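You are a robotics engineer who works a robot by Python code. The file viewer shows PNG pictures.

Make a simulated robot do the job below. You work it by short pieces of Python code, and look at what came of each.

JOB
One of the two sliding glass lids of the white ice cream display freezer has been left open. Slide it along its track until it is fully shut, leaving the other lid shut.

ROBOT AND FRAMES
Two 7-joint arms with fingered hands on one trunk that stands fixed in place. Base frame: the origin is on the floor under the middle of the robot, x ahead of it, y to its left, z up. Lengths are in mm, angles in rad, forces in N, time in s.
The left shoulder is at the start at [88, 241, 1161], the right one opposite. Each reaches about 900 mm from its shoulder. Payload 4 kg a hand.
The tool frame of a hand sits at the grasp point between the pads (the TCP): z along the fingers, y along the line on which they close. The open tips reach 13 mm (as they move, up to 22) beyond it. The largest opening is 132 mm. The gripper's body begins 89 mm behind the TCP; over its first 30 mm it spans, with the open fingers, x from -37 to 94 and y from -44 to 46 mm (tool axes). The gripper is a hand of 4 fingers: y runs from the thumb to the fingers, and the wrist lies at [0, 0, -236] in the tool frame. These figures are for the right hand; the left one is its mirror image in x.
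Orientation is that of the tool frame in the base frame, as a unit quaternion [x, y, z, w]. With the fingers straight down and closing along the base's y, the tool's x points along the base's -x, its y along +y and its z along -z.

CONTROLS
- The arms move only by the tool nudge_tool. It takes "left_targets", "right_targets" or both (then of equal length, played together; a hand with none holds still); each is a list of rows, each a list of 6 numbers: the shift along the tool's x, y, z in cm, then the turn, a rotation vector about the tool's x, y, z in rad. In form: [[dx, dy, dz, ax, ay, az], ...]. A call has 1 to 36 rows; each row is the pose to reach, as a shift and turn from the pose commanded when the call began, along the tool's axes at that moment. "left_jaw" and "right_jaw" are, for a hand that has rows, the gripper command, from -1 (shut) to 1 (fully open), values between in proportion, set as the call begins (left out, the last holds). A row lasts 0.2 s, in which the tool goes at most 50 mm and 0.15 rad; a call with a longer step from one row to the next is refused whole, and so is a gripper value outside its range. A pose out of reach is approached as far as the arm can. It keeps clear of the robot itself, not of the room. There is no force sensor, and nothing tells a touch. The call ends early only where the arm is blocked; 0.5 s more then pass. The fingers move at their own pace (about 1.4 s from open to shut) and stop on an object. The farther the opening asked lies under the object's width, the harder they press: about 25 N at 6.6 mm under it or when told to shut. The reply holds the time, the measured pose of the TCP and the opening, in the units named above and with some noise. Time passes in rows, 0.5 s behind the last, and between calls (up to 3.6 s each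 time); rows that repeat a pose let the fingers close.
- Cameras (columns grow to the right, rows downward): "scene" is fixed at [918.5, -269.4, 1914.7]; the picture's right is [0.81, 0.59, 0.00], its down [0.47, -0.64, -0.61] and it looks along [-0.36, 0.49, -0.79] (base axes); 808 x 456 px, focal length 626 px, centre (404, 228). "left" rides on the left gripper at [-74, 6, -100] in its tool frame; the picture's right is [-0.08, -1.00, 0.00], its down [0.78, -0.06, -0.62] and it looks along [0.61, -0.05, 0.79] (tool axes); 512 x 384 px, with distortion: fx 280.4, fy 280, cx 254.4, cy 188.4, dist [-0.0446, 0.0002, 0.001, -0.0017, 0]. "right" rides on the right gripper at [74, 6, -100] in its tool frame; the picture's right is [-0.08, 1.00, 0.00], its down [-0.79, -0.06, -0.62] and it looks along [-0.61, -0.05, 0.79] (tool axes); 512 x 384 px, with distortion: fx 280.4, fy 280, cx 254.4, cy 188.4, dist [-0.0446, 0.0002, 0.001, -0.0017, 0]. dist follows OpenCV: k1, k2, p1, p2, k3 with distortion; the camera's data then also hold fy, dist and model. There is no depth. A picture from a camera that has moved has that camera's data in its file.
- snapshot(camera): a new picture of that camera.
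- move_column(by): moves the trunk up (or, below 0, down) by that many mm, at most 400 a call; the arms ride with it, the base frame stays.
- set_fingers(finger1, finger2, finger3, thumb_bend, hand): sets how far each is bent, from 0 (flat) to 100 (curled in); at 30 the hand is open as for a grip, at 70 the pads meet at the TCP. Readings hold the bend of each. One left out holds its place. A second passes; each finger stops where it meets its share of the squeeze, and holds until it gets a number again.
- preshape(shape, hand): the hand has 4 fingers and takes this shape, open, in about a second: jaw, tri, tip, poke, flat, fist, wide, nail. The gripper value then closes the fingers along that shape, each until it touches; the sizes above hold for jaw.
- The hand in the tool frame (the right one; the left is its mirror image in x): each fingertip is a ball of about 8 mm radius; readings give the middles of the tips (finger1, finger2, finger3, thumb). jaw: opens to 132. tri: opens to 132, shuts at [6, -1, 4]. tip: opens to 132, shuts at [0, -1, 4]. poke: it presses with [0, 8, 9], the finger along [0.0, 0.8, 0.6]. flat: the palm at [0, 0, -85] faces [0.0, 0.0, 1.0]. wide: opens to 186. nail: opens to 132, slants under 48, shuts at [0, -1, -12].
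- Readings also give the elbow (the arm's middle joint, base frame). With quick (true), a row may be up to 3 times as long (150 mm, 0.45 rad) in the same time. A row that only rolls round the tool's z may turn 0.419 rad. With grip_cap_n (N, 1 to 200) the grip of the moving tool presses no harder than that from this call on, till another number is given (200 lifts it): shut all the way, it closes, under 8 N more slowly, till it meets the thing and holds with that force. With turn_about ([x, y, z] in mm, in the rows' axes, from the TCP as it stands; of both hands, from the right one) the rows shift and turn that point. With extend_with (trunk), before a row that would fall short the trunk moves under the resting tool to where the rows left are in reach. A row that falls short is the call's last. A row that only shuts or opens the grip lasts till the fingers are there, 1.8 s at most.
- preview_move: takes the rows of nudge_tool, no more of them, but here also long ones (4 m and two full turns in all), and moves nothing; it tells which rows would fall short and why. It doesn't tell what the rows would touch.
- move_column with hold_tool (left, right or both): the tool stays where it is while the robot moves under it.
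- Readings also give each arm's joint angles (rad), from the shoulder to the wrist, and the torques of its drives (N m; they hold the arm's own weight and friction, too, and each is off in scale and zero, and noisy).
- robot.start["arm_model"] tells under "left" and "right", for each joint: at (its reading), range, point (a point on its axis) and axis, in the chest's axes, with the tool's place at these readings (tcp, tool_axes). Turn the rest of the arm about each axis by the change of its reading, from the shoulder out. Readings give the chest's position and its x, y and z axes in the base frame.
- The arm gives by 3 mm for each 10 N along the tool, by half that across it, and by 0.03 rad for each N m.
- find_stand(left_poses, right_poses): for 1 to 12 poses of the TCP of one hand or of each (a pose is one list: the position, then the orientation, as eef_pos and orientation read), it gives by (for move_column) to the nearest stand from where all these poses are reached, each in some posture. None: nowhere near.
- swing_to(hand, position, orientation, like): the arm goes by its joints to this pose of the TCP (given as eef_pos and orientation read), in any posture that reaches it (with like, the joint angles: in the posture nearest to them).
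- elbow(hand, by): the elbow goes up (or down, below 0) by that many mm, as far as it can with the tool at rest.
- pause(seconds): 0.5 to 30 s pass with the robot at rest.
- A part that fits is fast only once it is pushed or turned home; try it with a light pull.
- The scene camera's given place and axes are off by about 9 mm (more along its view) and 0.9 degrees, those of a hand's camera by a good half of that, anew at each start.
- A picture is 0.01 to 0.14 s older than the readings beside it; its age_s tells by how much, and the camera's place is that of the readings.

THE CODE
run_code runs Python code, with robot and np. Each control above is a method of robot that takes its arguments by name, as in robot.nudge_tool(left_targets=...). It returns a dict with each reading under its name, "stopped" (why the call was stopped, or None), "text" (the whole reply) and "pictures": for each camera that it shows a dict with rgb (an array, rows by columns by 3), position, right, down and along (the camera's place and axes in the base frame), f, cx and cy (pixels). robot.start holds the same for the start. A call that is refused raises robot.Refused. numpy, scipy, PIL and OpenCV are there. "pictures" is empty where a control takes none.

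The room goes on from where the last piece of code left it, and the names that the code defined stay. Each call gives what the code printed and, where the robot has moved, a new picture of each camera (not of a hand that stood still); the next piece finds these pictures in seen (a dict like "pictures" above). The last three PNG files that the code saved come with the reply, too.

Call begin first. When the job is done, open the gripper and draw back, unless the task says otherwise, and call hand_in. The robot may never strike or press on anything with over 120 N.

Request:
begin()

```text
The code runs in /workdir/runs/start0.
clock: 0.0
left_eef_pos: [443.8, 463.7, 1123.5]
left_orientation: [0.0, 1.0, 0.001, 0.0]
left_width: 131.7
left_shape: jaw
left_bend: [30.0, 30.0, 30.0, 30.0]
left_fingertips: [[-23.2, 73.9, 4.4], [-0.5, 73.8, 5.6], [22.9, 74.3, 5.0], [-0.2, -75.6, 4.0]]
left_joint angles: [2.948, 0.009, -0.684, 1.778, 0.232, -1.101, 0.806]
left_joint torques: [10.36, -4.97, -1.02, -5.48, 0.09, 0.15, 0.13]
left_elbow: [223.3, 263.6, 1476.7]
right_eef_pos: [525.0, 4.8, 1077.5]
right_orientation: [0.0, 1.0, 0.0, 0.0]
right_width: 131.7
right_shape: jaw
right_bend: [30.0, 30.0, 30.0, 30.0]
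right_fingertips: [[22.5, 74.3, 5.3], [-0.5, 74.2, 5.1], [-22.9, 74.0, 5.1], [0.3, -75.1, 3.8]]
right_joint angles: [2.52, 0.072, 0.922, 1.501, 2.475, 1.236, 2.557]
right_joint torques: [11.01, 1.29, 5.3, -4.32, -0.23, -0.09, 0.14]
right_elbow: [339.6, -240.9, 1393.3]
trunk travel left (down, up): [-175.0, 176.0]
chest position: [67.3, 1.1, 1163.5]
chest axes: [[0.9891, 0.0, -0.1471], [0.0, 1.0, 0.0], [0.1471, 0.0, 0.9891]]
at 0 s; pictures: scene, right, left
```

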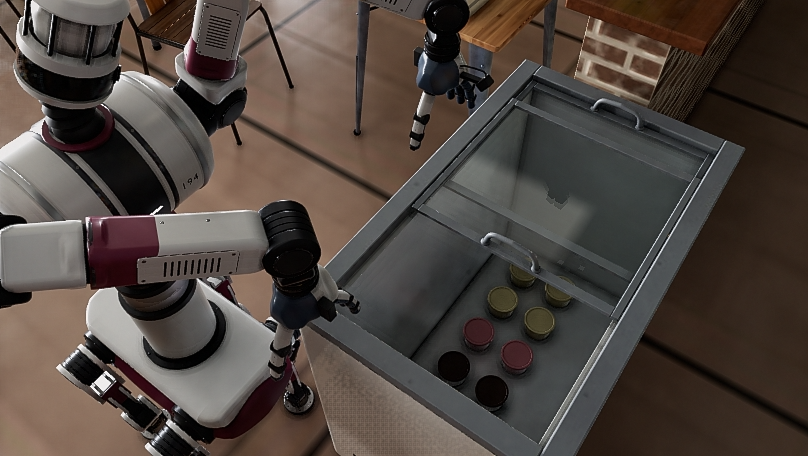

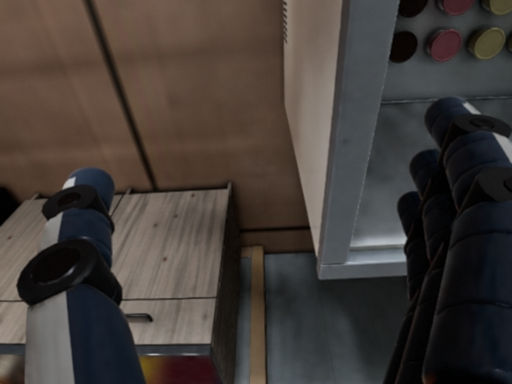

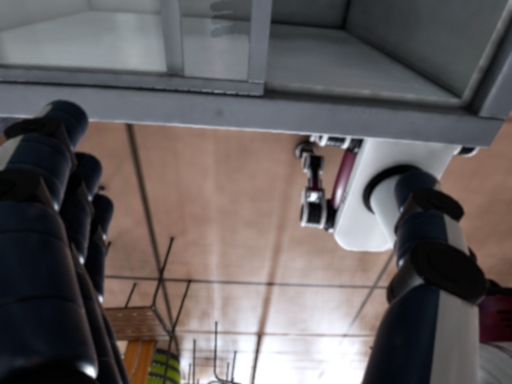

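```python
import numpy as np, cv2
from PIL import Image
S=robot.start
print(S.keys())
for k,p in S['pictures'].items():
    print(k,{a:(b if a!='rgb' else b.shape) for a,b in p.items()})
print(S['arm_model'])
im=S['pictures']['scene']['rgb']
Image.fromarray(im[30:456,290:770]).resize((1440,1278),Image.LANCZOS).save('a.png')
```

```text
dict_keys(['stopped', 'text', 'clock', 'left_eef_pos', 'left_orientation', 'left_width', 'left_shape', 'left_bend', 'left_fingertips', 'left_joint angles', 'left_joint torques', 'left_elbow', 'right_eef_pos', 'right_orientation', 'right_width', 'right_shape', 'right_bend', 'right_fingertips', 'right_joint angles', 'right_joint torques', 'right_elbow', 'trunk travel left (down, up)', 'chest position', 'chest axes', 'pictures', 'arm_model'])
scene {'position': array([ 918.5, -269.4, 1914.7]), 'right': array([0.8058, 0.5922, 0.    ]), 'down': array([ 0.4697, -0.6391, -0.6091]), 'along': array([-0.3607,  0.4908, -0.7931]), 'f': 626.4, 'cx': 404.0, 'cy': 228.0, 'age_s': 0.069, 'rgb': (456, 808, 3)}
right {'position': array([ 450.4,   10.3, 1176.5]), 'right': array([ 7.79e-02,  9.97e-01, -8.00e-04]), 'down': array([ 0.7853, -0.0608,  0.6162]), 'along': array([ 0.6143, -0.0486, -0.7876]), 'f': 280.4, 'cx': 254.4, 'cy': 188.4, 'fy': 280.0, 'dist': array([-0.0446,  0.0002,  0.001 , -0.0017,  0.    ]), 'model': 'radial', 'age_s': 0.034, 'rgb': (384, 512, 3)}
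left {'position': array([ 517.5,  468.9, 1223.7]), 'right': array([ 7.69e-02, -9.97e-01,  9.00e-04]), 'down': array([-0.7851, -0.06  ,  0.6164]), 'along': array([-0.6146, -0.0481, -0.7873]), 'f': 280.4, 'cx': 254.4, 'cy': 188.4, 'fy': 280.0, 'dist': array([-0.0446,  0.0002,  0.001 , -0.0017,  0.    ]), 'model': 'radial', 'age_s': 0.048, 'rgb': (384, 512, 3)}
{'left': {'at': [2.94821, 0.00803, -0.68469, 1.77779, 0.23283, -1.10183, 0.80652], 'range': [[-1.15192, 2.96706], [-0.40143, 2.56563], [-2.56563, 2.56563], [0.03491, 2.51327], [-2.86234, 2.86234], [-2.00713, 2.00713], [-3.00197, 3.00197]], 'point': [[20.0, 170.2, 0.0], [20.0, 241.2, 0.0], [39.8, 242.0, 101.0], [109.1, 263.2, 332.1], [190.9, 329.9, 324.6], [342.4, 462.9, 248.8], [350.5, 462.9, 194.4]], 'axis': [[0.0, -1.0, 0.0], [-0.9813, 0.0, 0.1922], [-0.1922, -0.008, -0.9813], [-0.6218, 0.7746, 0.1155], [-0.7035, -0.6173, 0.3523], [0.6844, -0.7219, 0.1019], [-0.1472, 0.0, 0.9891]], 'slides': [False, False, False, False, False, False, False], 'tcp': [377.2, 462.9, 15.0], 'tool_axes': [[-0.9891, 0.0, -0.1472], [0.0, 1.0, 0.0], [0.1472, 0.0, -0.9891]]}, 'right': {'at': [2.52043, 0.07069, 0.92101, 1.50098, 2.47453, 1.23534, 2.55656], 'range': [[-1.15192, 2.96706], [-0.40143, 2.56563], [-2.56563, 2.56563], [0.03491, 2.51327], [-2.86234, 2.86234], [-2.00713, 2.00713], [-3.00197, 3.00197]], 'point': [[20.0, -170.2, 0.0], [20.0, -241.2, 0.0], [79.8, -248.5, 83.5], [235.2, -241.3, 269.1], [308.9, -165.3, 269.1], [430.4, 4.3, 215.5], [438.5, 4.3, 161.1]], 'axis': [[0.0, -1.0, 0.0], [0.8132, 0.0, -0.5819], [0.5805, -0.0707, 0.8112], [-0.6226, 0.6035, 0.4981], [0.564, 0.7873, -0.249], [-0.8247, 0.5521, -0.1226], [0.147, 0.0, -0.9891]], 'slides': [False, False, False, False, False, False, False], 'tcp': [465.1, 4.3, -18.3], 'tool_axes':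 [[-0.9891, -0.0002, -0.147], [-0.0002, 1.0, 0.0], [0.147, 0.0, -0.9891]]}}
at 0 s; pictures: a.png
```

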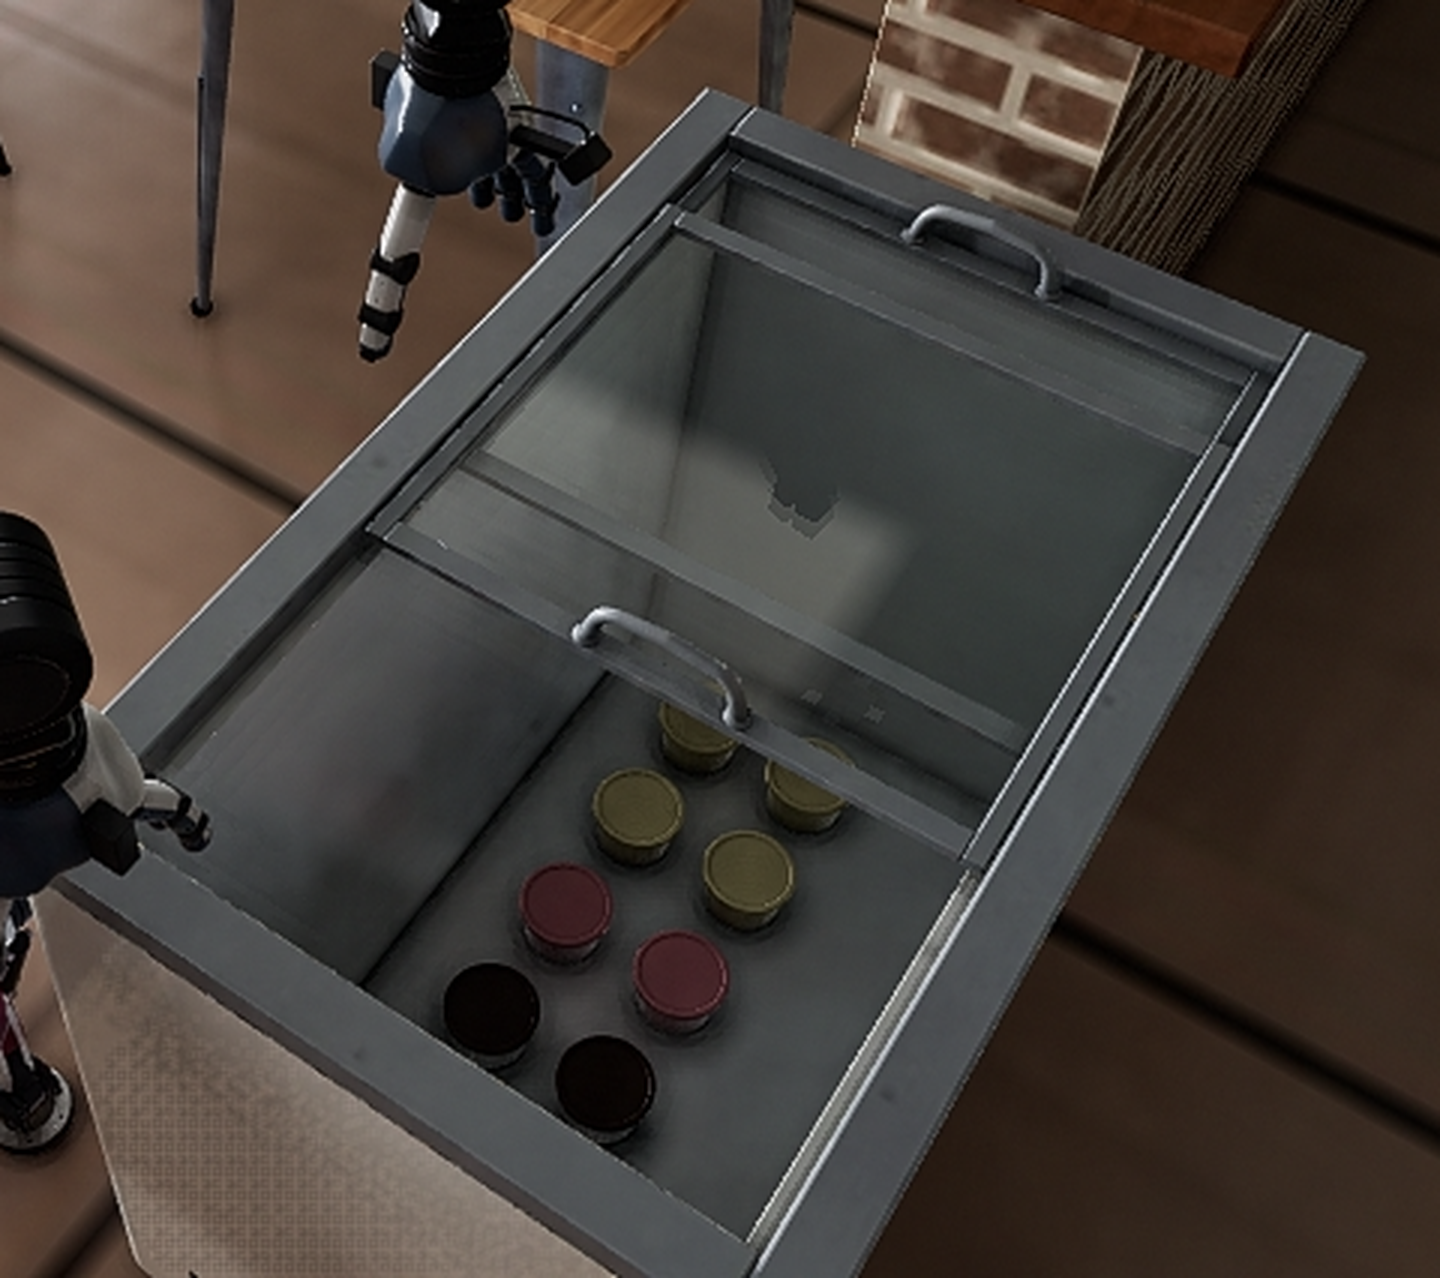

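```python
def ray(p,u,v):
    if 'dist' in p and p.get('dist') is not None:
        K=np.array([[p['f'],0,p['cx']],[0,p.get('fy',p['f']),p['cy']],[0,0,1]])
        x,y=cv2.undistortPoints(np.array([[[u,v]]],float),K,np.array(p['dist'],float))[0,0]
    else:
        x=(u-p['cx'])/p['f'];y=(v-p['cy'])/p['f']
    d=x*np.array(p['right'])+y*np.array(p['down'])+np.array(p['along'])
    return np.array(p['position'],float),d/np.linalg.norm(d)
def onz(p,u,v,z):
    o,d=ray(p,u,v);return o+d*(z-o[2])/d[2]
def tri(*rs):
    A=np.zeros((3,3));b=np.zeros(3)
    for o,d in rs:
        M=np.eye(3)-np.outer(d,d);A+=M;b+=M@o
    X=np.linalg.solve(A,b)
    return X.round(1),[round(float(np.linalg.norm((np.eye(3)-np.outer(d,d))@(X-o))),1) for o,d in rs]
def proj(p,X):
    X=np.array(X,float)-p['position']
    c=np.array([X@p['right'],X@p['down'],X@p['along']])
    if 'dist' in p and p.get('dist') is not None:
        K=np.array([[p['f'],0,p['cx']],[0,p.get('fy',p['f']),p['cy']],[0,0,1]])
        return cv2.projectPoints(c.reshape(1,1,3),np.zeros(3),np.zeros(3),K,np.array(p['dist'],float))[0].ravel()
    return np.array([p['cx']+p['f']*c[0]/c[2],p['cy']+p['f']*c[1]/c[2]])
P0=S['pictures']
sc=P0['scene']
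def s(u,v): return (290+(u+.5)/3-.5,30+(v+.5)/3-.5)
print('lid corner',tri(ray(sc,*s(368,527)),ray(P0['left'],265,82)))
print('outer corner',tri(ray(P0['right'],320,264),ray(P0['left'],505,120)))
for z in (800,850,900):
    print(z)
    for n,(u,v) in dict(far_in=(707,88),far_out=(1366,356),lidc1=(368,527),lidc2=(983,862),lidc3=(668,205),lidc4=(1232,447),h1=(585,637),h2=(737,718),H1=(913,236),H2=(1047,293),endin=(135,755),endout=(750,1240)).items():
        print(' ',n,onz(sc,*s(u,v),z).round())
Image.fromarray(P0['left']['rgb']).resize((1536,1152),Image.LANCZOS).save('l.png')
Image.fromarray(P0['right']['rgb']).resize((1536,1152),Image.LANCZOS).save('r.png')
```

```text
lid corner (array([410. , 447.1, 855.8]), [4.2, 4.2])
outer corner (array([ 490.8,  118.9, 1033. ]), [127.5, 127.5])
800
  far_in [ 331. 1110.  800.]
  far_out [ 947. 1124.  800.]
  lidc1 [388. 485. 800.]
  lidc2 [894. 493. 800.]
  lidc3 [385. 944. 800.]
  lidc4 [894. 959. 800.]
  h1 [578. 494. 800.]
  h2 [703. 498. 800.]
  H1 [ 579. 1036.  800.]
  H2 [ 703. 1038.  800.]
  endin [378. 220. 800.]
  endout [891. 175. 800.]
850
  far_in [ 357. 1048.  850.]
  far_out [ 946. 1061.  850.]
  lidc1 [412. 451. 850.]
  lidc2 [895. 459. 850.]
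  lidc3 [409. 890. 850.]
  lidc4 [895. 904. 850.]
  h1 [593. 460. 850.]
  h2 [713. 463. 850.]
  H1 [594. 977. 850.]
  H2 [713. 979. 850.]
  endin [402. 198. 850.]
  endout [892. 155. 850.]
900
  far_in [384. 986. 900.]
  far_out [944. 999. 900.]
  lidc1 [436. 417. 900.]
  lidc2 [896. 425. 900.]
  lidc3 [433. 835. 900.]
  lidc4 [896. 849. 900.]
  h1 [609. 426. 900.]
  h2 [722. 429. 900.]
  H1 [610. 919. 900.]
  H2 [722. 921. 900.]
  endin [426. 176. 900.]
  endout [893. 135. 900.]
at 0 s; pictures: l.png, r.png
```

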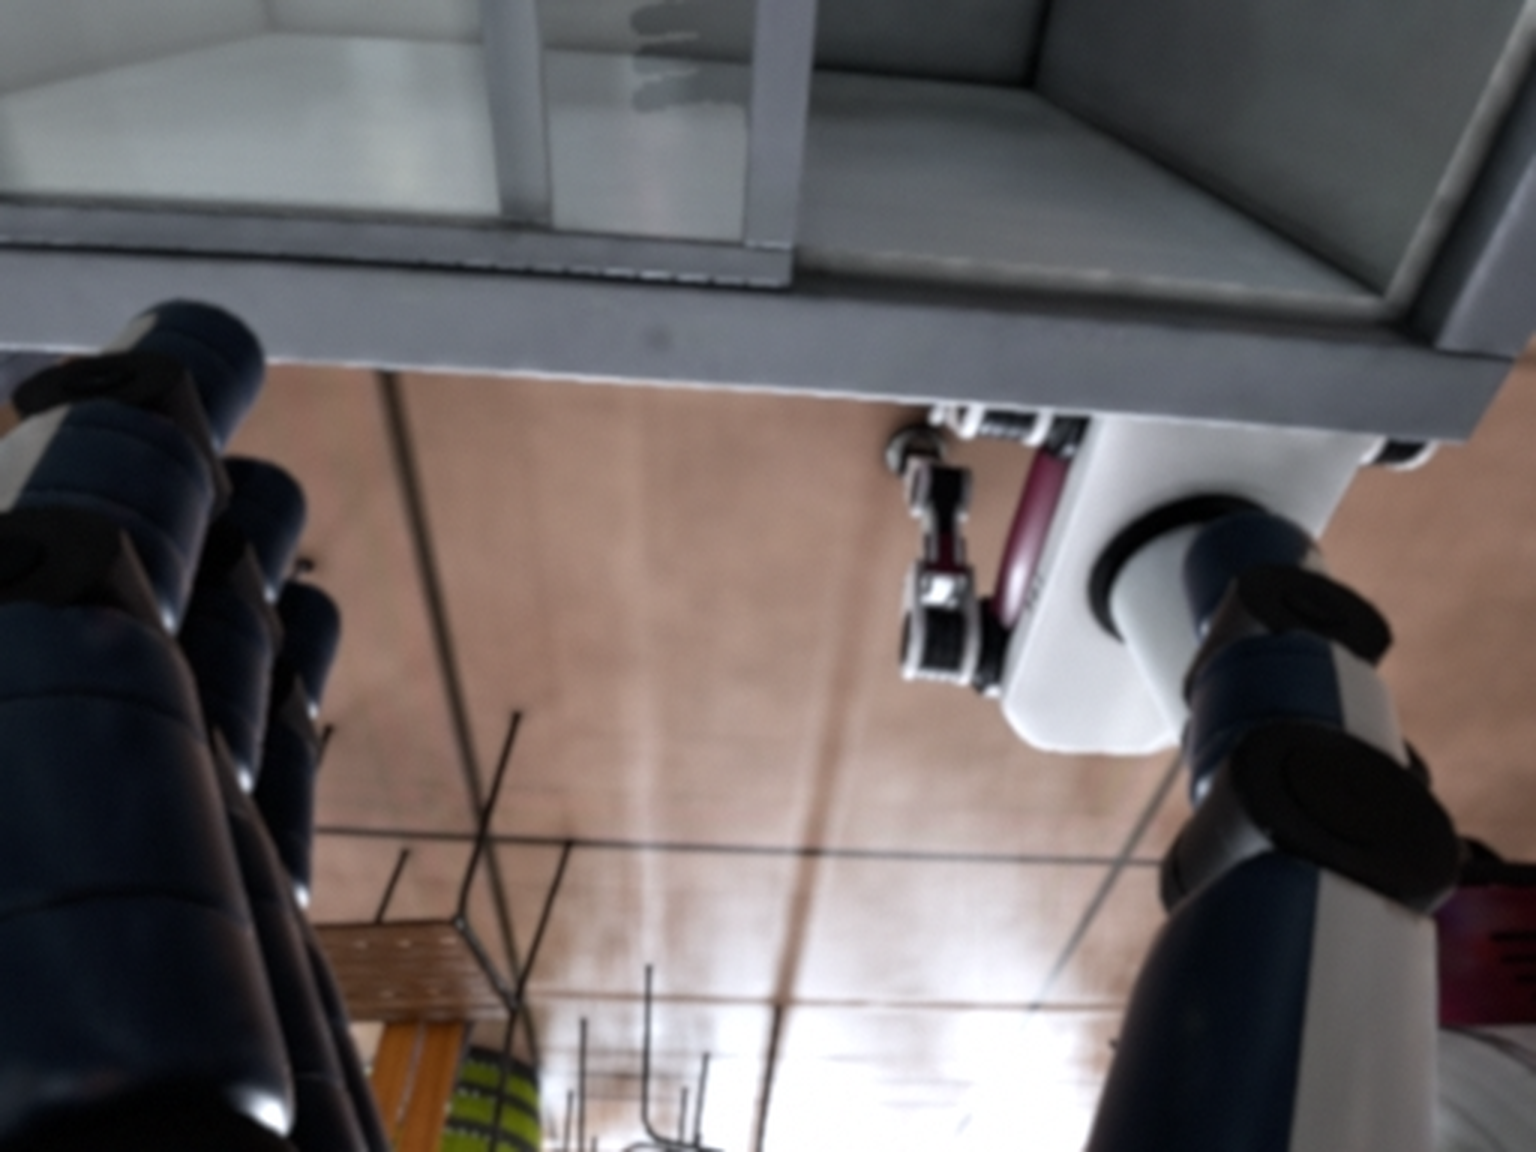

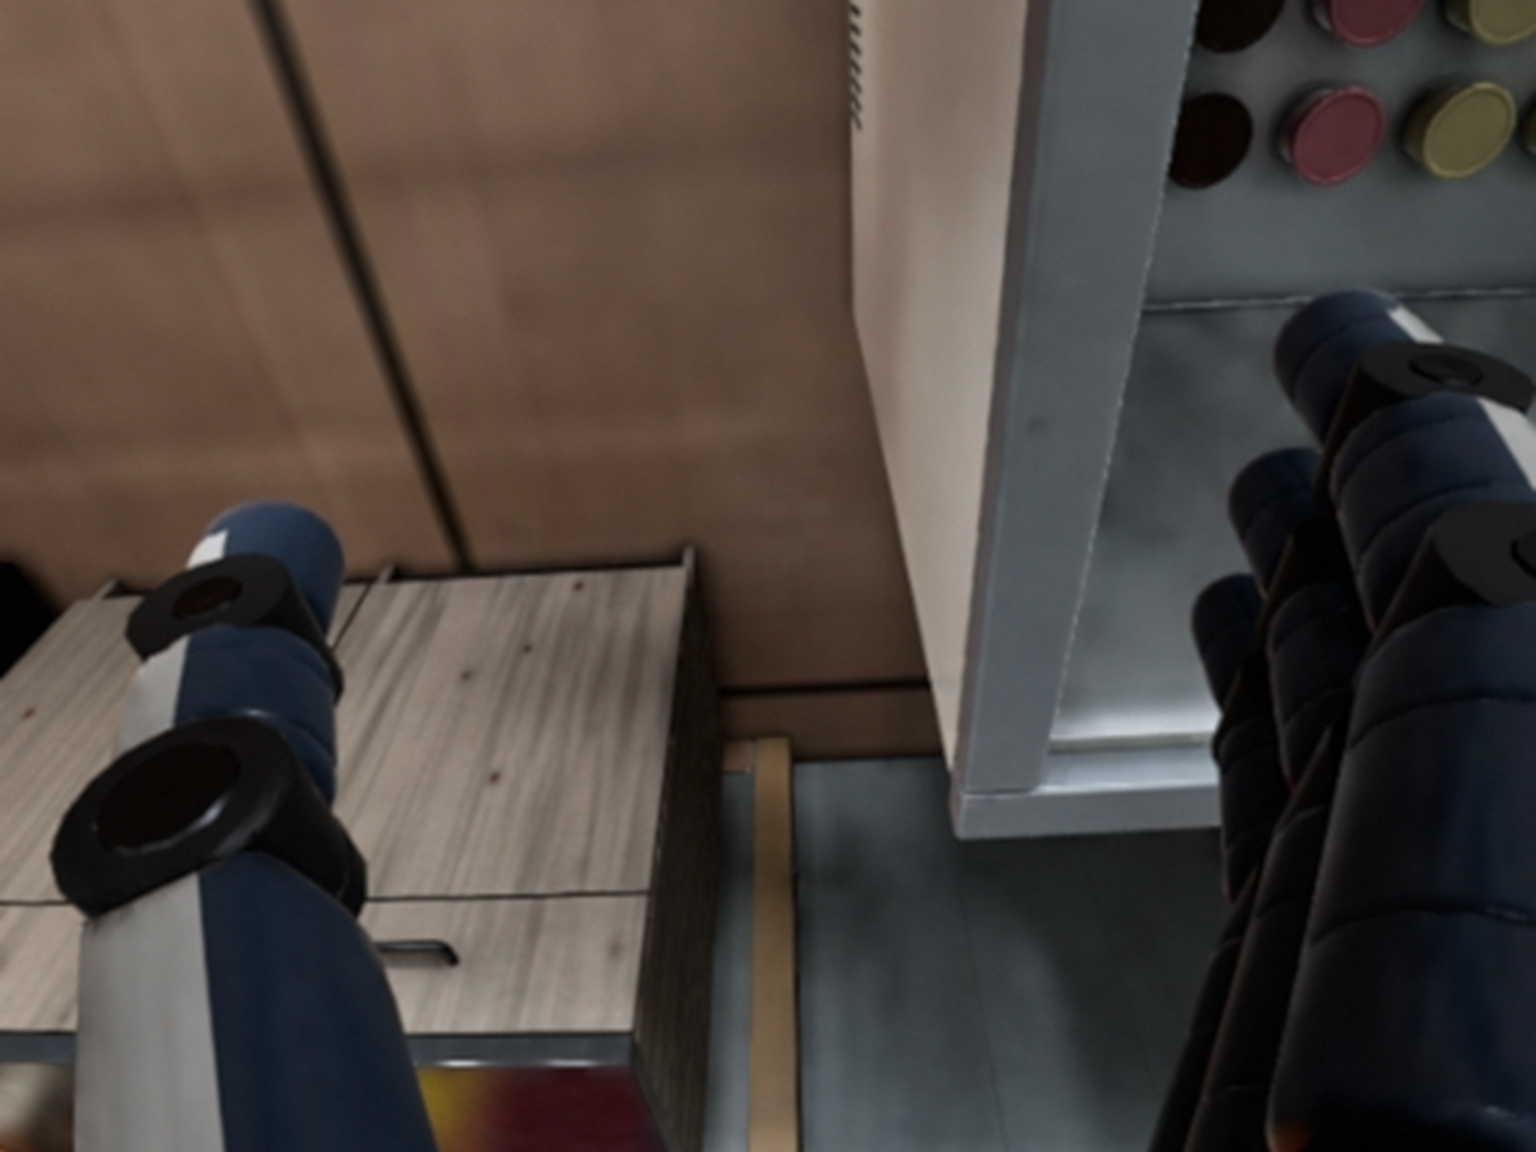

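```python
from scipy.spatial.transform import Rotation as Rot
st={'r':S}
def pose(h,r=None):
    r=r or st['r']
    return np.array(r[h+'_eef_pos'],float),Rot.from_quat(r[h+'_orientation'])
DOWN=Rot.from_quat([0,1,0,0])
cmd={'left':(np.array(S['left_eef_pos'],float),DOWN),'right':(np.array(S['right_eef_pos'],float),DOWN)}
def rows_to(h,pos,R=None,step=30,astep=0.1,n=None,hold=0):
    p0,R0=cmd[h]
    R=R0 if R is None else R
    d=R0.inv().apply(np.array(pos,float)-p0); rv=(R0.inv()*R).as_rotvec()
    n=n or int(max(1,np.ceil(np.linalg.norm(d)/step),np.ceil(np.linalg.norm(rv)/astep)))
    rows=[list(map(float,np.r_[d*(i/n)/10,rv*i/n])) for i in range(1,n+1)]
    return rows+[rows[-1]]*hold,R
def show(r,hs=('left','right')):
    print('t',r['clock'],'stopped',r['stopped'])
    for h in hs:
        print(h,r[h+'_eef_pos'],r[h+'_orientation'],'w',r[h+'_width'],'bend',r[h+'_bend'],'\n  q',r[h+'_joint angles'],'\n  tq',r[h+'_joint torques'],'elbow',r[h+'_elbow'])
def go(h,pos,R=None,step=30,astep=0.1,hold=0,n=None,**kw):
    rows,R=rows_to(h,pos,R,step,astep,n=n,hold=hold)
    r=robot.nudge_tool(**{h+'_targets':rows},**kw)
    st['r']=r
    if r['stopped'] is None: cmd[h]=(np.array(pos,float),R)
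    else: cmd[h]=pose(h,r); print(r['text'])
    show(r,(h,))
    return r
def pv(h,pos,R=None):
    rows,R=rows_to(h,pos,R)
    r=robot.preview_move(**{h+'_targets':rows}); print(r['text'])
pv('right',[480,-260,1077])
pv('left',[690,460,1080])
print(robot.find_stand(left_poses=[[655,460,895,0,1,0,0],[655,130,895,0,1,0,0],[690,460,1080,0,1,0,0]])['text'])
```

```text
every row is in reach
right fingertips at the last pose, as now bent (base frame): [[458.0, -187.0, 1072.0], [481.0, -187.0, 1072.0], [504.0, -187.0, 1072.0], [481.0, -336.0, 1073.0]]
every row is in reach
left fingertips at the last pose, as now bent (base frame): [[713.0, 533.0, 1075.0], [690.0, 533.0, 1075.0], [667.0, 533.0, 1075.0], [690.0, 383.0, 1076.0]]
by: None
at 0 s; pictures: scene
```

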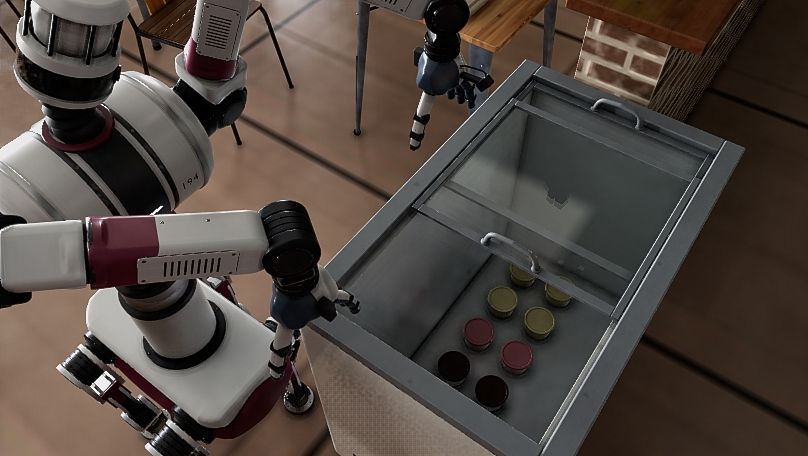

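```python
for p in ([655,460,895],[655,130,895],[690,460,1080],[655,460,1000]):
    print(p, robot.find_stand(left_poses=[p+[0,1,0,0]])['text'])
p0,R0=cmd['left']
rows=[list(map(float,np.r_[R0.inv().apply(np.array(p)-p0)/10,0,0,0])) for p in ([655,460,1050],[655,460,885],[655,300,885],[655,120,885])]
print(robot.preview_move(left_targets=rows)['text'])
```

```text
[655, 460, 895] by: -100.0
[655, 130, 895] by: -100.0
[690, 460, 1080] by: None
[655, 460, 1000] by: -100.0
every row is in reach
left fingertips at the last pose, as now bent (base frame): [[678.0, 193.0, 880.0], [655.0, 193.0, 880.0], [632.0, 193.0, 880.0], [655.0, 43.0, 881.0]]
at 0 s; pictures: scene
```

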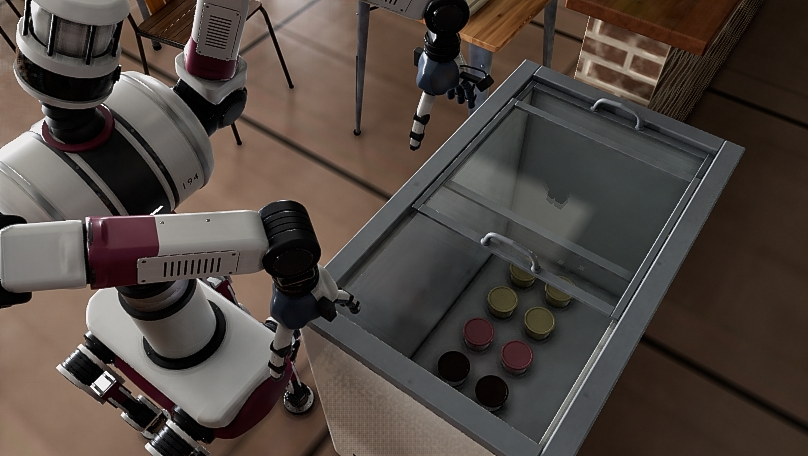

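```python
go('right',[480,-200,1077],step=40)
go('left',[650,460,1040],step=35)
```

```text
t 1.8 stopped None
right [481.2, -200.4, 1075.3] [0.0, 1.0, 0.001, 0.0] w 131.7 bend [30.0, 30.0, 30.0, 30.0] 
  q [2.742, 0.585, 0.7, 1.946, 2.307, 1.213, 2.417] 
  tq [9.09, -3.57, 6.3, -3.84, -0.1, -0.01, 0.1] elbow [261.6, -415.5, 1401.4]
t 3.7 stopped None
left [648.6, 458.0, 1038.4] [0.0, 1.0, 0.001, -0.001] w 131.7 bend [30.0, 30.0, 30.0, 30.0] 
  q [2.334, 0.141, -0.548, 0.96, 0.377, -1.293, 1.021] 
  tq [19.6, -3.83, -1.57, -5.54, 0.17, 0.19, 0.07] elbow [377.6, 302.8, 1337.7]
at 4 s; pictures: scene, right, left
```

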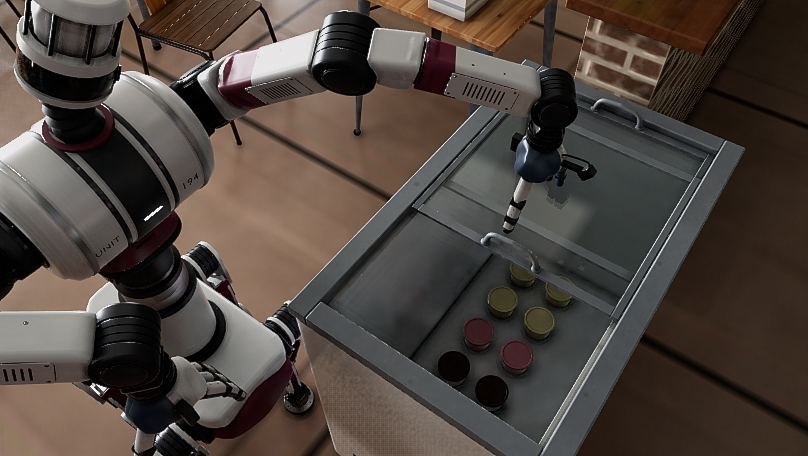

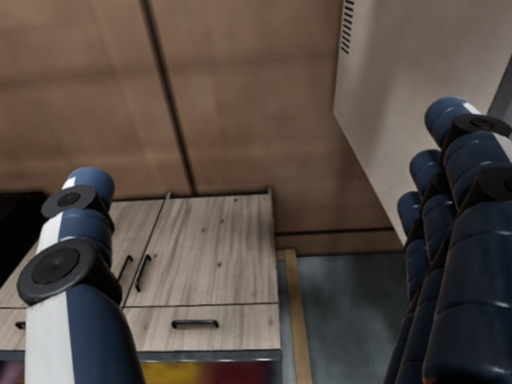

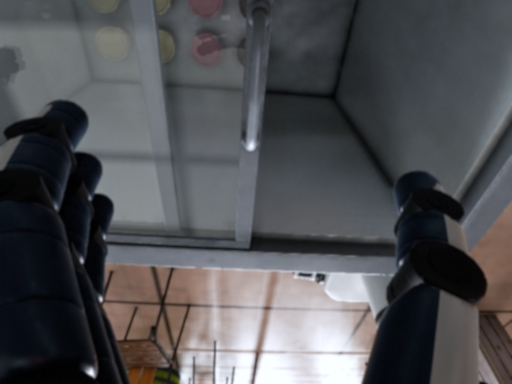

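```python
P1=dict(seen)
Image.fromarray(P1['left']['rgb']).resize((1536,1152),Image.LANCZOS).save('l1.png')
go('left',[660,380,1000],step=30,hold=1)
P2=st['r']['pictures']
Image.fromarray(P2['left']['rgb']).resize((1536,1152),Image.LANCZOS).save('l2.png')
```

```text
t 5.0 stopped None
left [659.8, 378.3, 999.9] [0.0, 1.0, 0.001, 0.0] w 131.7 bend [30.0, 30.0, 30.0, 30.0] 
  q [2.325, -0.002, -0.48, 1.108, 0.428, -1.162, 1.105] 
  tq [19.63, -1.38, -1.92, -4.99, 0.12, 0.2, 0.1] elbow [384.6, 256.8, 1335.9]
Traceback (most recent call last):
  File "code6", line 6, in <module>
    Image.fromarray(P2['left']['rgb']).resize((1536,1152),Image.LANCZOS).save('l2.png')
                    ~~^^^^^^^^
KeyError: 'left'
at 5 s; pictures: scene, left, l1.png
```

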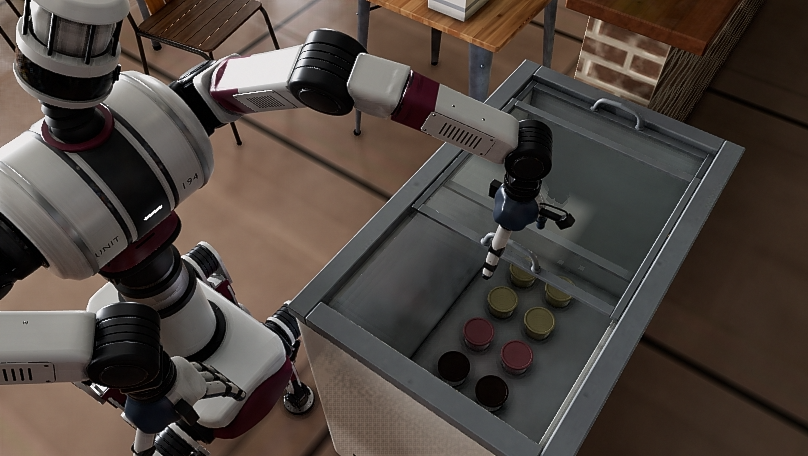

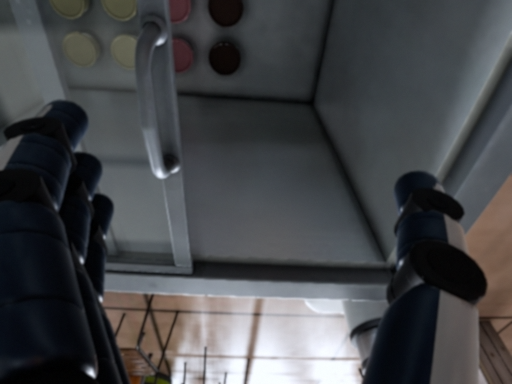

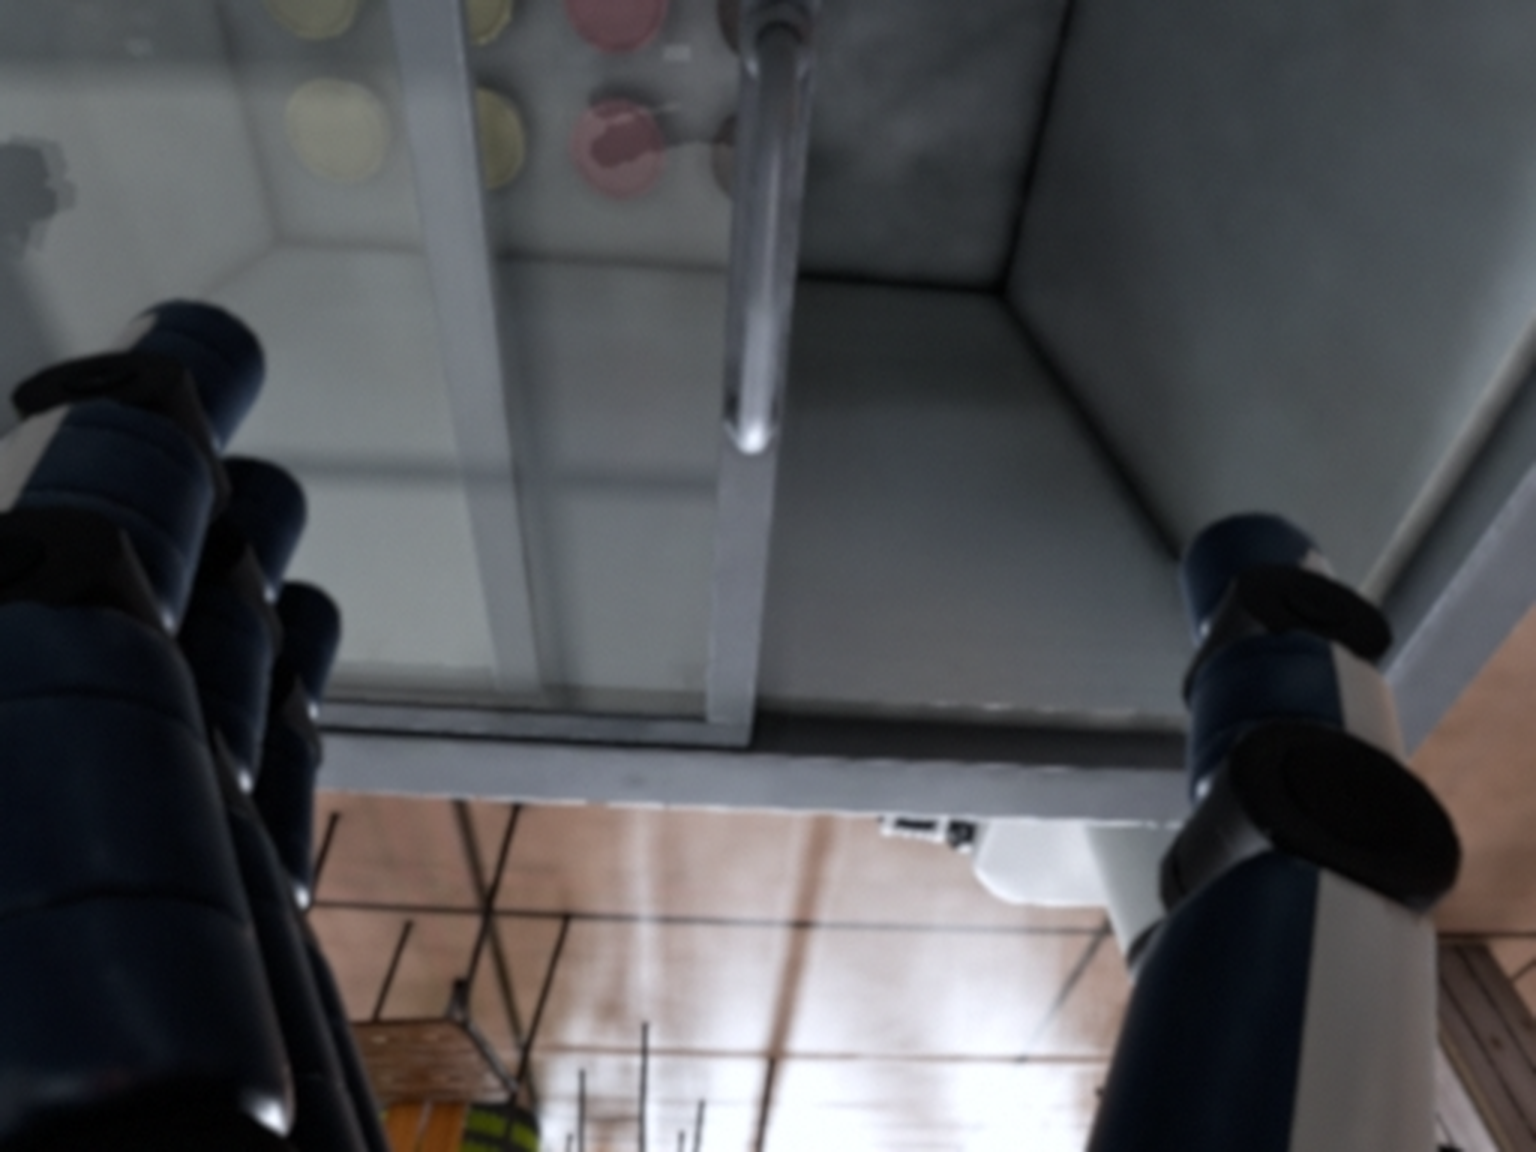

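```python
P2=dict(seen)
def crop(p,x0,y0,x1,y1,k,name,gain=1.0):
    im=np.clip(p['rgb'][y0:y1,x0:x1].astype(float)*gain,0,255).astype(np.uint8)
    Image.fromarray(im).resize(((x1-x0)*k,(y1-y0)*k),Image.BICUBIC).save(name)
crop(P2['left'],100,0,260,300,4,'l2.png',1.6)
crop(P0['scene'],460,215,560,295,10,'s0.png',1.5)
```

```text
at 5 s; pictures: l2.png, s0.png
```

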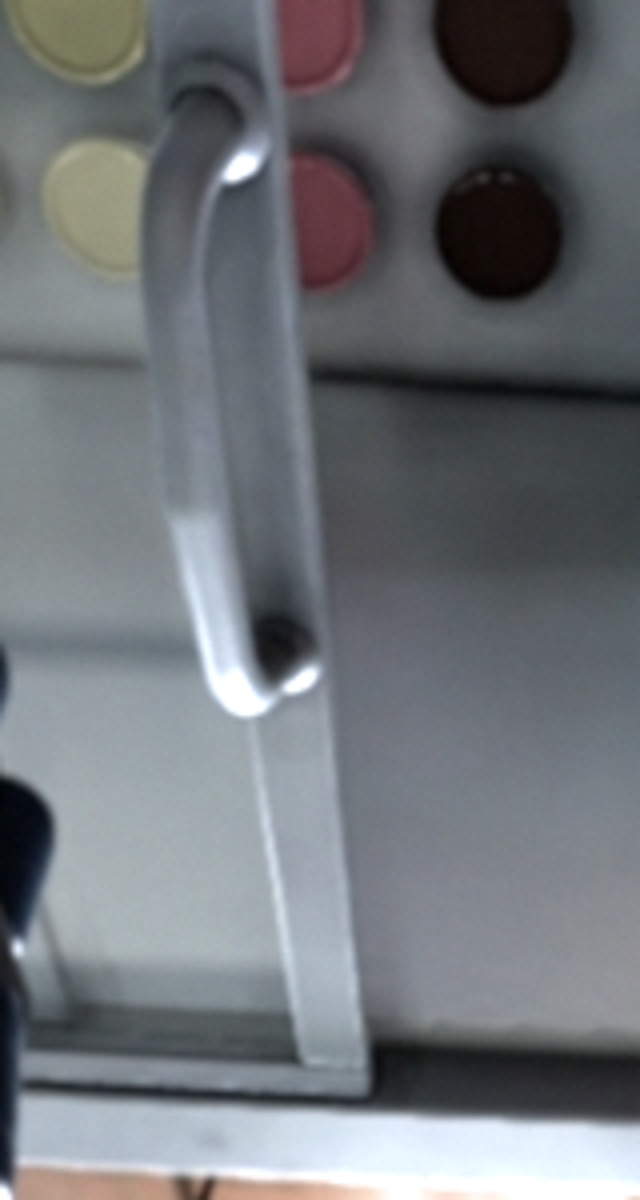

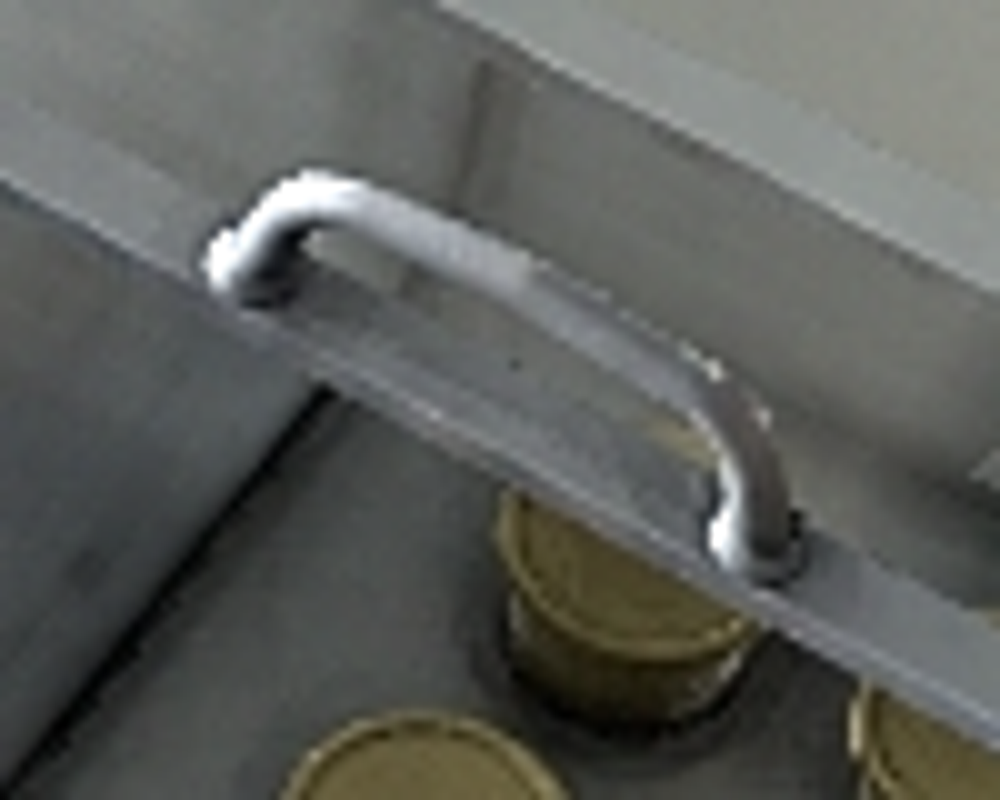

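```python
def c2(u,v): return (100+(u+.5)/4-.5,(v+.5)/4-.5)
def c1(u,v): return ((u+.5)/3-.5,(v+.5)/3-.5)
def cs(u,v): return (460+(u+.5)/10-.5,215+(v+.5)/10-.5)
L0,L1,L2=P0['left'],P1['left'],P2['left']
print('lid inner corner L0,L1,L2',tri(ray(L0,*c1(745,245)),ray(L1,*c1(706,720)),ray(L2,*c2(300,1060))))
print('lid corner',tri(ray(L0,*c1(795,248)),ray(L1,*c1(753,724)),ray(L2,*c2(368,1066))))
print('spot on rim',tri(ray(L0,*c1(655,338)),ray(L1,*c1(632,779)),ray(L2,*c2(212,1137))), onz(sc,*s(380,462),868))
print('far foot',tri(ray(L1,*c1(779,25)),ray(L2,*c2(215,118))),tri(ray(sc,*cs(757,543)),ray(L2,*c2(215,118))))
print('near foot',tri(ray(L1,*c1(752,415)),ray(L2,*c2(282,655))),tri(ray(sc,*cs(252,268)),ray(L2,*c2(282,655))))
# bar: plane y from L1
for v in (150,250,350):
    print('L1 bar',[onz(L1,*c1(776-(v-100)*0.075,v),z).round(1) for z in (880,900)])
for (u,v) in ((175,280),(185,400),(198,515)):
    o,d=ray(L2,*c2(u,v))
    print('L2 bar',[(o+d*(y-o[1])/d[1]).round(1) for y in (455,458,461)])
o,d=ray(sc,*cs(520,283)); print('scene bar',[(o+d*(y-o[1])/d[1]).round(1) for y in (455,458,461)])
for z in (855,868):
    print('end rim inner top corner L0',onz(L0,*c1(1437,347),z).round(1),'outer',onz(L0,*c1(1468,440),z).round(1))
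    print('right cam end inner',onz(P0['right'],*c1(1040,788),z).round(1),onz(P0['right'],*c1(1195,10),z).round(1),'outer',onz(P0['right'],*c1(965,838),z).round(1))
```

```text
lid inner corner L0,L1,L2 (array([406.8, 468.9, 860.9]), [0.9, 1.0, 1.7])
lid corner (array([407.1, 446.2, 862.1]), [0.6, 1.4, 1.0])
spot on rim (array([363.5, 505.5, 865.3]), [0.2, 1.3, 1.2]) [390.84898022 494.96824393 868.        ]
far foot (array([698.4, 457.8, 863.1]), [1.4, 1.4]) (array([704.4, 460.7, 854.1]), [8.7, 8.7])
near foot (array([575.7, 457.5, 861.8]), [0.4, 0.4]) (array([597.3, 445.7, 883.1]), [7.0, 7.0])
L1 bar [array([670.1, 457.8, 880. ]), array([674.1, 458.3, 900. ])]
L1 bar [array([641.5, 457.7, 880. ]), array([647.8, 458.2, 900. ])]
L1 bar [array([608.9, 457.7, 880. ]), array([617.6, 458.2, 900. ])]
L2 bar [array([678.4, 455. , 903.4]), array([676. , 458. , 895.1]), array([673.6, 461. , 886.8])]
L2 bar [array([659.1, 455. , 907.4]), array([655.9, 458. , 899.2]), array([652.6, 461. , 891.1])]
L2 bar [array([638.3, 455. , 909.9]), array([634.2, 458. , 901.9]), array([630. , 461. , 893.9])]
scene bar [array([653.5, 455. , 901.4]), array([652.4, 458. , 897.2]), array([651.3, 461. , 893. ])]
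end rim inner top corner L0 [387.2 136.  855. ] outer [340.4  90.2 855. ]
right cam end inner [888. 147. 855.] [481.  149.5 855. ] outer [937.3 104.3 855. ]
end rim inner top corner L0 [391.8 147.7 868. ] outer [346.6 103.6 868. ]
right cam end inner [870.3 141.5 868. ] [479.7 143.8 868. ] outer [917.6 100.5 868. ]
at 5 s; pictures: none, as the robot has not moved
```

```python
go('left',[638,459,1000],step=30,left_jaw=0.1)
go('left',[638,459,940],step=20,hold=1)
print(st['r']['left_fingertips'])
```

```text
t 6.1 stopped None
left [638.5, 456.6, 1002.5] [0.0, 1.0, 0.0, 0.0] w 85.4 bend [46.0, 46.0, 46.0, 42.0] 
  q [2.337, 0.136, -0.525, 1.087, 0.379, -1.169, 0.993] 
  tq [18.22, -3.17, -2.27, -5.63, -0.01, 0.22, 0.12] elbow [376.1, 304.0, 1334.9]
t 7.5 stopped None
left [636.3, 455.7, 941.9] [0.0, 1.0, 0.001, 0.0] w 72.5 bend [48.0, 48.0, 48.0, 48.0] 
  q [2.262, 0.145, -0.49, 1.14, 0.4, -1.044, 0.977] 
  tq [19.35, -3.7, -1.87, -4.75, 0.06, 0.22, 0.16] elbow [392.5, 305.5, 1311.8]
[[-23.3, 43.9, 5.2], [-0.2, 43.6, 5.0], [23.4, 44.0, 5.0], [0.2, -45.6, 2.3]]
at 7 s; pictures: scene, left
```

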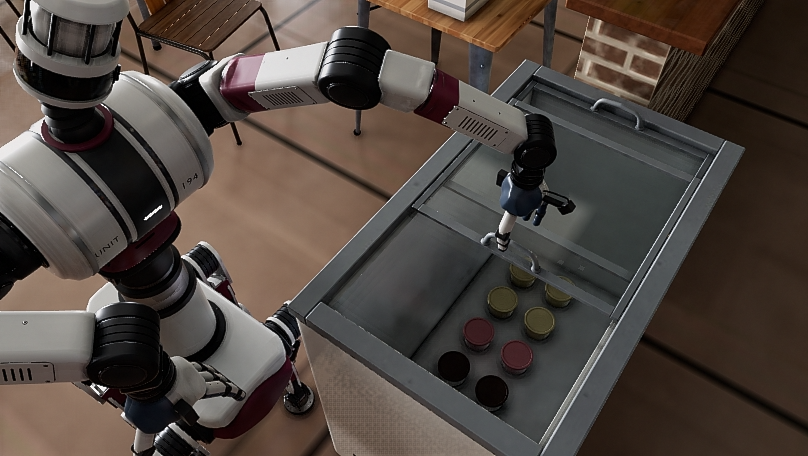

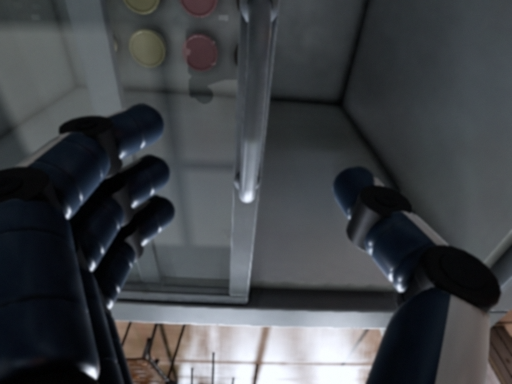

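```python
P3=dict(seen)
L3=P3['left']
print('bar',[onz(L3,u,v,900).round(1) for u,v in ((257,40),(253,100),(249.5,160))])
cmd['left']=(np.array(st['r']['left_eef_pos'],float),DOWN)
go('left',[638,459,897],step=12,hold=2)
```

```text
bar [array([685.4, 457.3, 900. ]), array([656.8, 457. , 900. ]), array([619.8, 456.4, 900. ])]
t 8.7 stopped None
left [638.6, 461.1, 895.3] [0.0, 1.0, 0.001, 0.0] w 72.5 bend [48.0, 48.0, 48.0, 48.0] 
  q [2.169, 0.173, -0.463, 1.103, 0.412, -0.984, 0.97] 
  tq [20.18, -3.62, -1.87, -4.61, 0.12, 0.23, 0.14] elbow [402.0, 313.7, 1285.3]
at 9 s; pictures: scene, left
```

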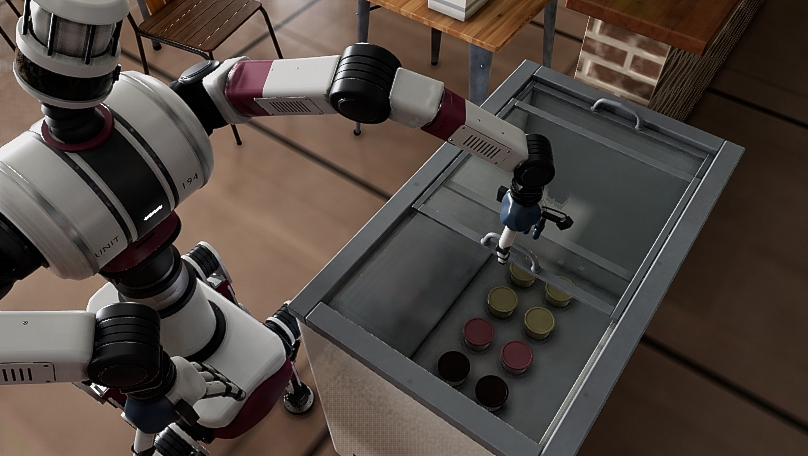

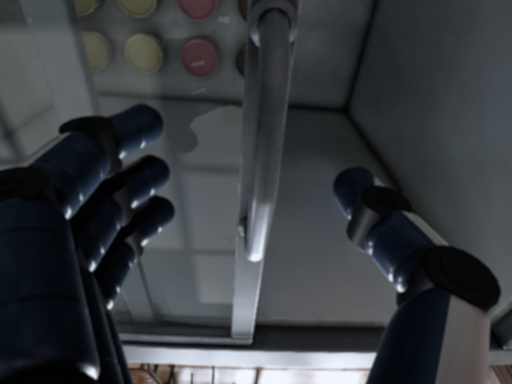

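```python
L4=seen['left']
print('bar',[onz(L4,u,v,900).round(1) for u,v in ((274,60),(269.5,130),(262,210))])
print('TCP proj',proj(L4,st['r']['left_eef_pos']))
go('left',[638,456.5,898],n=1,hold=1)
go('left',[638,456.5,898],n=1,hold=6,left_jaw=-1,grip_cap_n=25)
print(st['r']['left_fingertips'])
```

```text
bar [array([691.1, 458.6, 900. ]), array([666.1, 457.4, 900. ]), array([625.2, 456.4, 900. ])]
TCP proj [254.06557161 180.39934743]
t 9.3 stopped None
left [639.2, 459.1, 896.7] [0.0, 1.0, 0.001, 0.0] w 72.5 bend [48.0, 48.0, 48.0, 48.0] 
  q [2.173, 0.168, -0.463, 1.107, 0.414, -0.983, 0.974] 
  tq [19.47, -3.14, -1.98, -4.8, 0.1, 0.1, 0.13] elbow [401.4, 312.3, 1285.4]
t 14.0 stopped None
left [639.4, 459.7, 893.9] [-0.001, 1.0, 0.002, -0.001] w 5.1 bend [71.0, 71.0, 71.0, 67.0] 
  q [2.171, 0.168, -0.463, 1.108, 0.414, -0.981, 0.976] 
  tq [25.92, -3.95, -3.55, -7.69, -0.06, 0.44, 0.11] elbow [401.0, 310.9, 1284.0]
[[-24.0, 6.8, 4.4], [-0.5, 6.1, 5.2], [23.0, 6.9, 5.0], [0.5, -14.0, 2.8]]
at 14 s; pictures: scene, left
```

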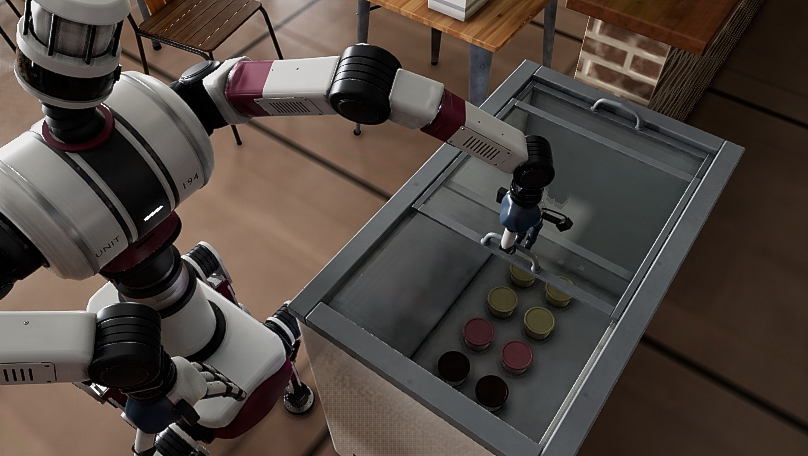

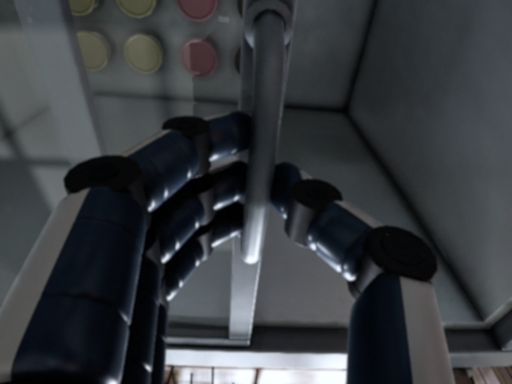

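```python
go('left',[638,456.5,896],n=1,hold=1)
go('left',[638,396.5,896],step=8,hold=1)
print(st['r']['left_fingertips'])
```

```text
t 14.5 stopped None
left [639.4, 459.6, 893.7] [0.0, 1.0, 0.002, 0.0] w 5.1 bend [71.0, 71.0, 71.0, 67.0] 
  q [2.169, 0.168, -0.461, 1.108, 0.414, -0.979, 0.976] 
  tq [24.14, -2.89, -2.79, -7.66, 0.08, 0.47, 0.14] elbow [401.0, 310.9, 1284.0]
t 16.5 stopped None
left [639.4, 400.4, 893.6] [0.0, 1.0, 0.001, -0.001] w 5.2 bend [70.0, 71.0, 71.0, 67.0] 
  q [2.217, 0.054, -0.426, 1.232, 0.438, -0.916, 1.035] 
  tq [24.08, -3.63, -1.68, -5.66, 0.35, -0.54, 0.13] elbow [401.2, 273.8, 1299.5]
[[-24.0, 6.8, 4.4], [-0.5, 6.1, 5.2], [23.0, 6.9, 5.0], [0.7, -12.4, 3.1]]
at 16 s; pictures: scene, left
```

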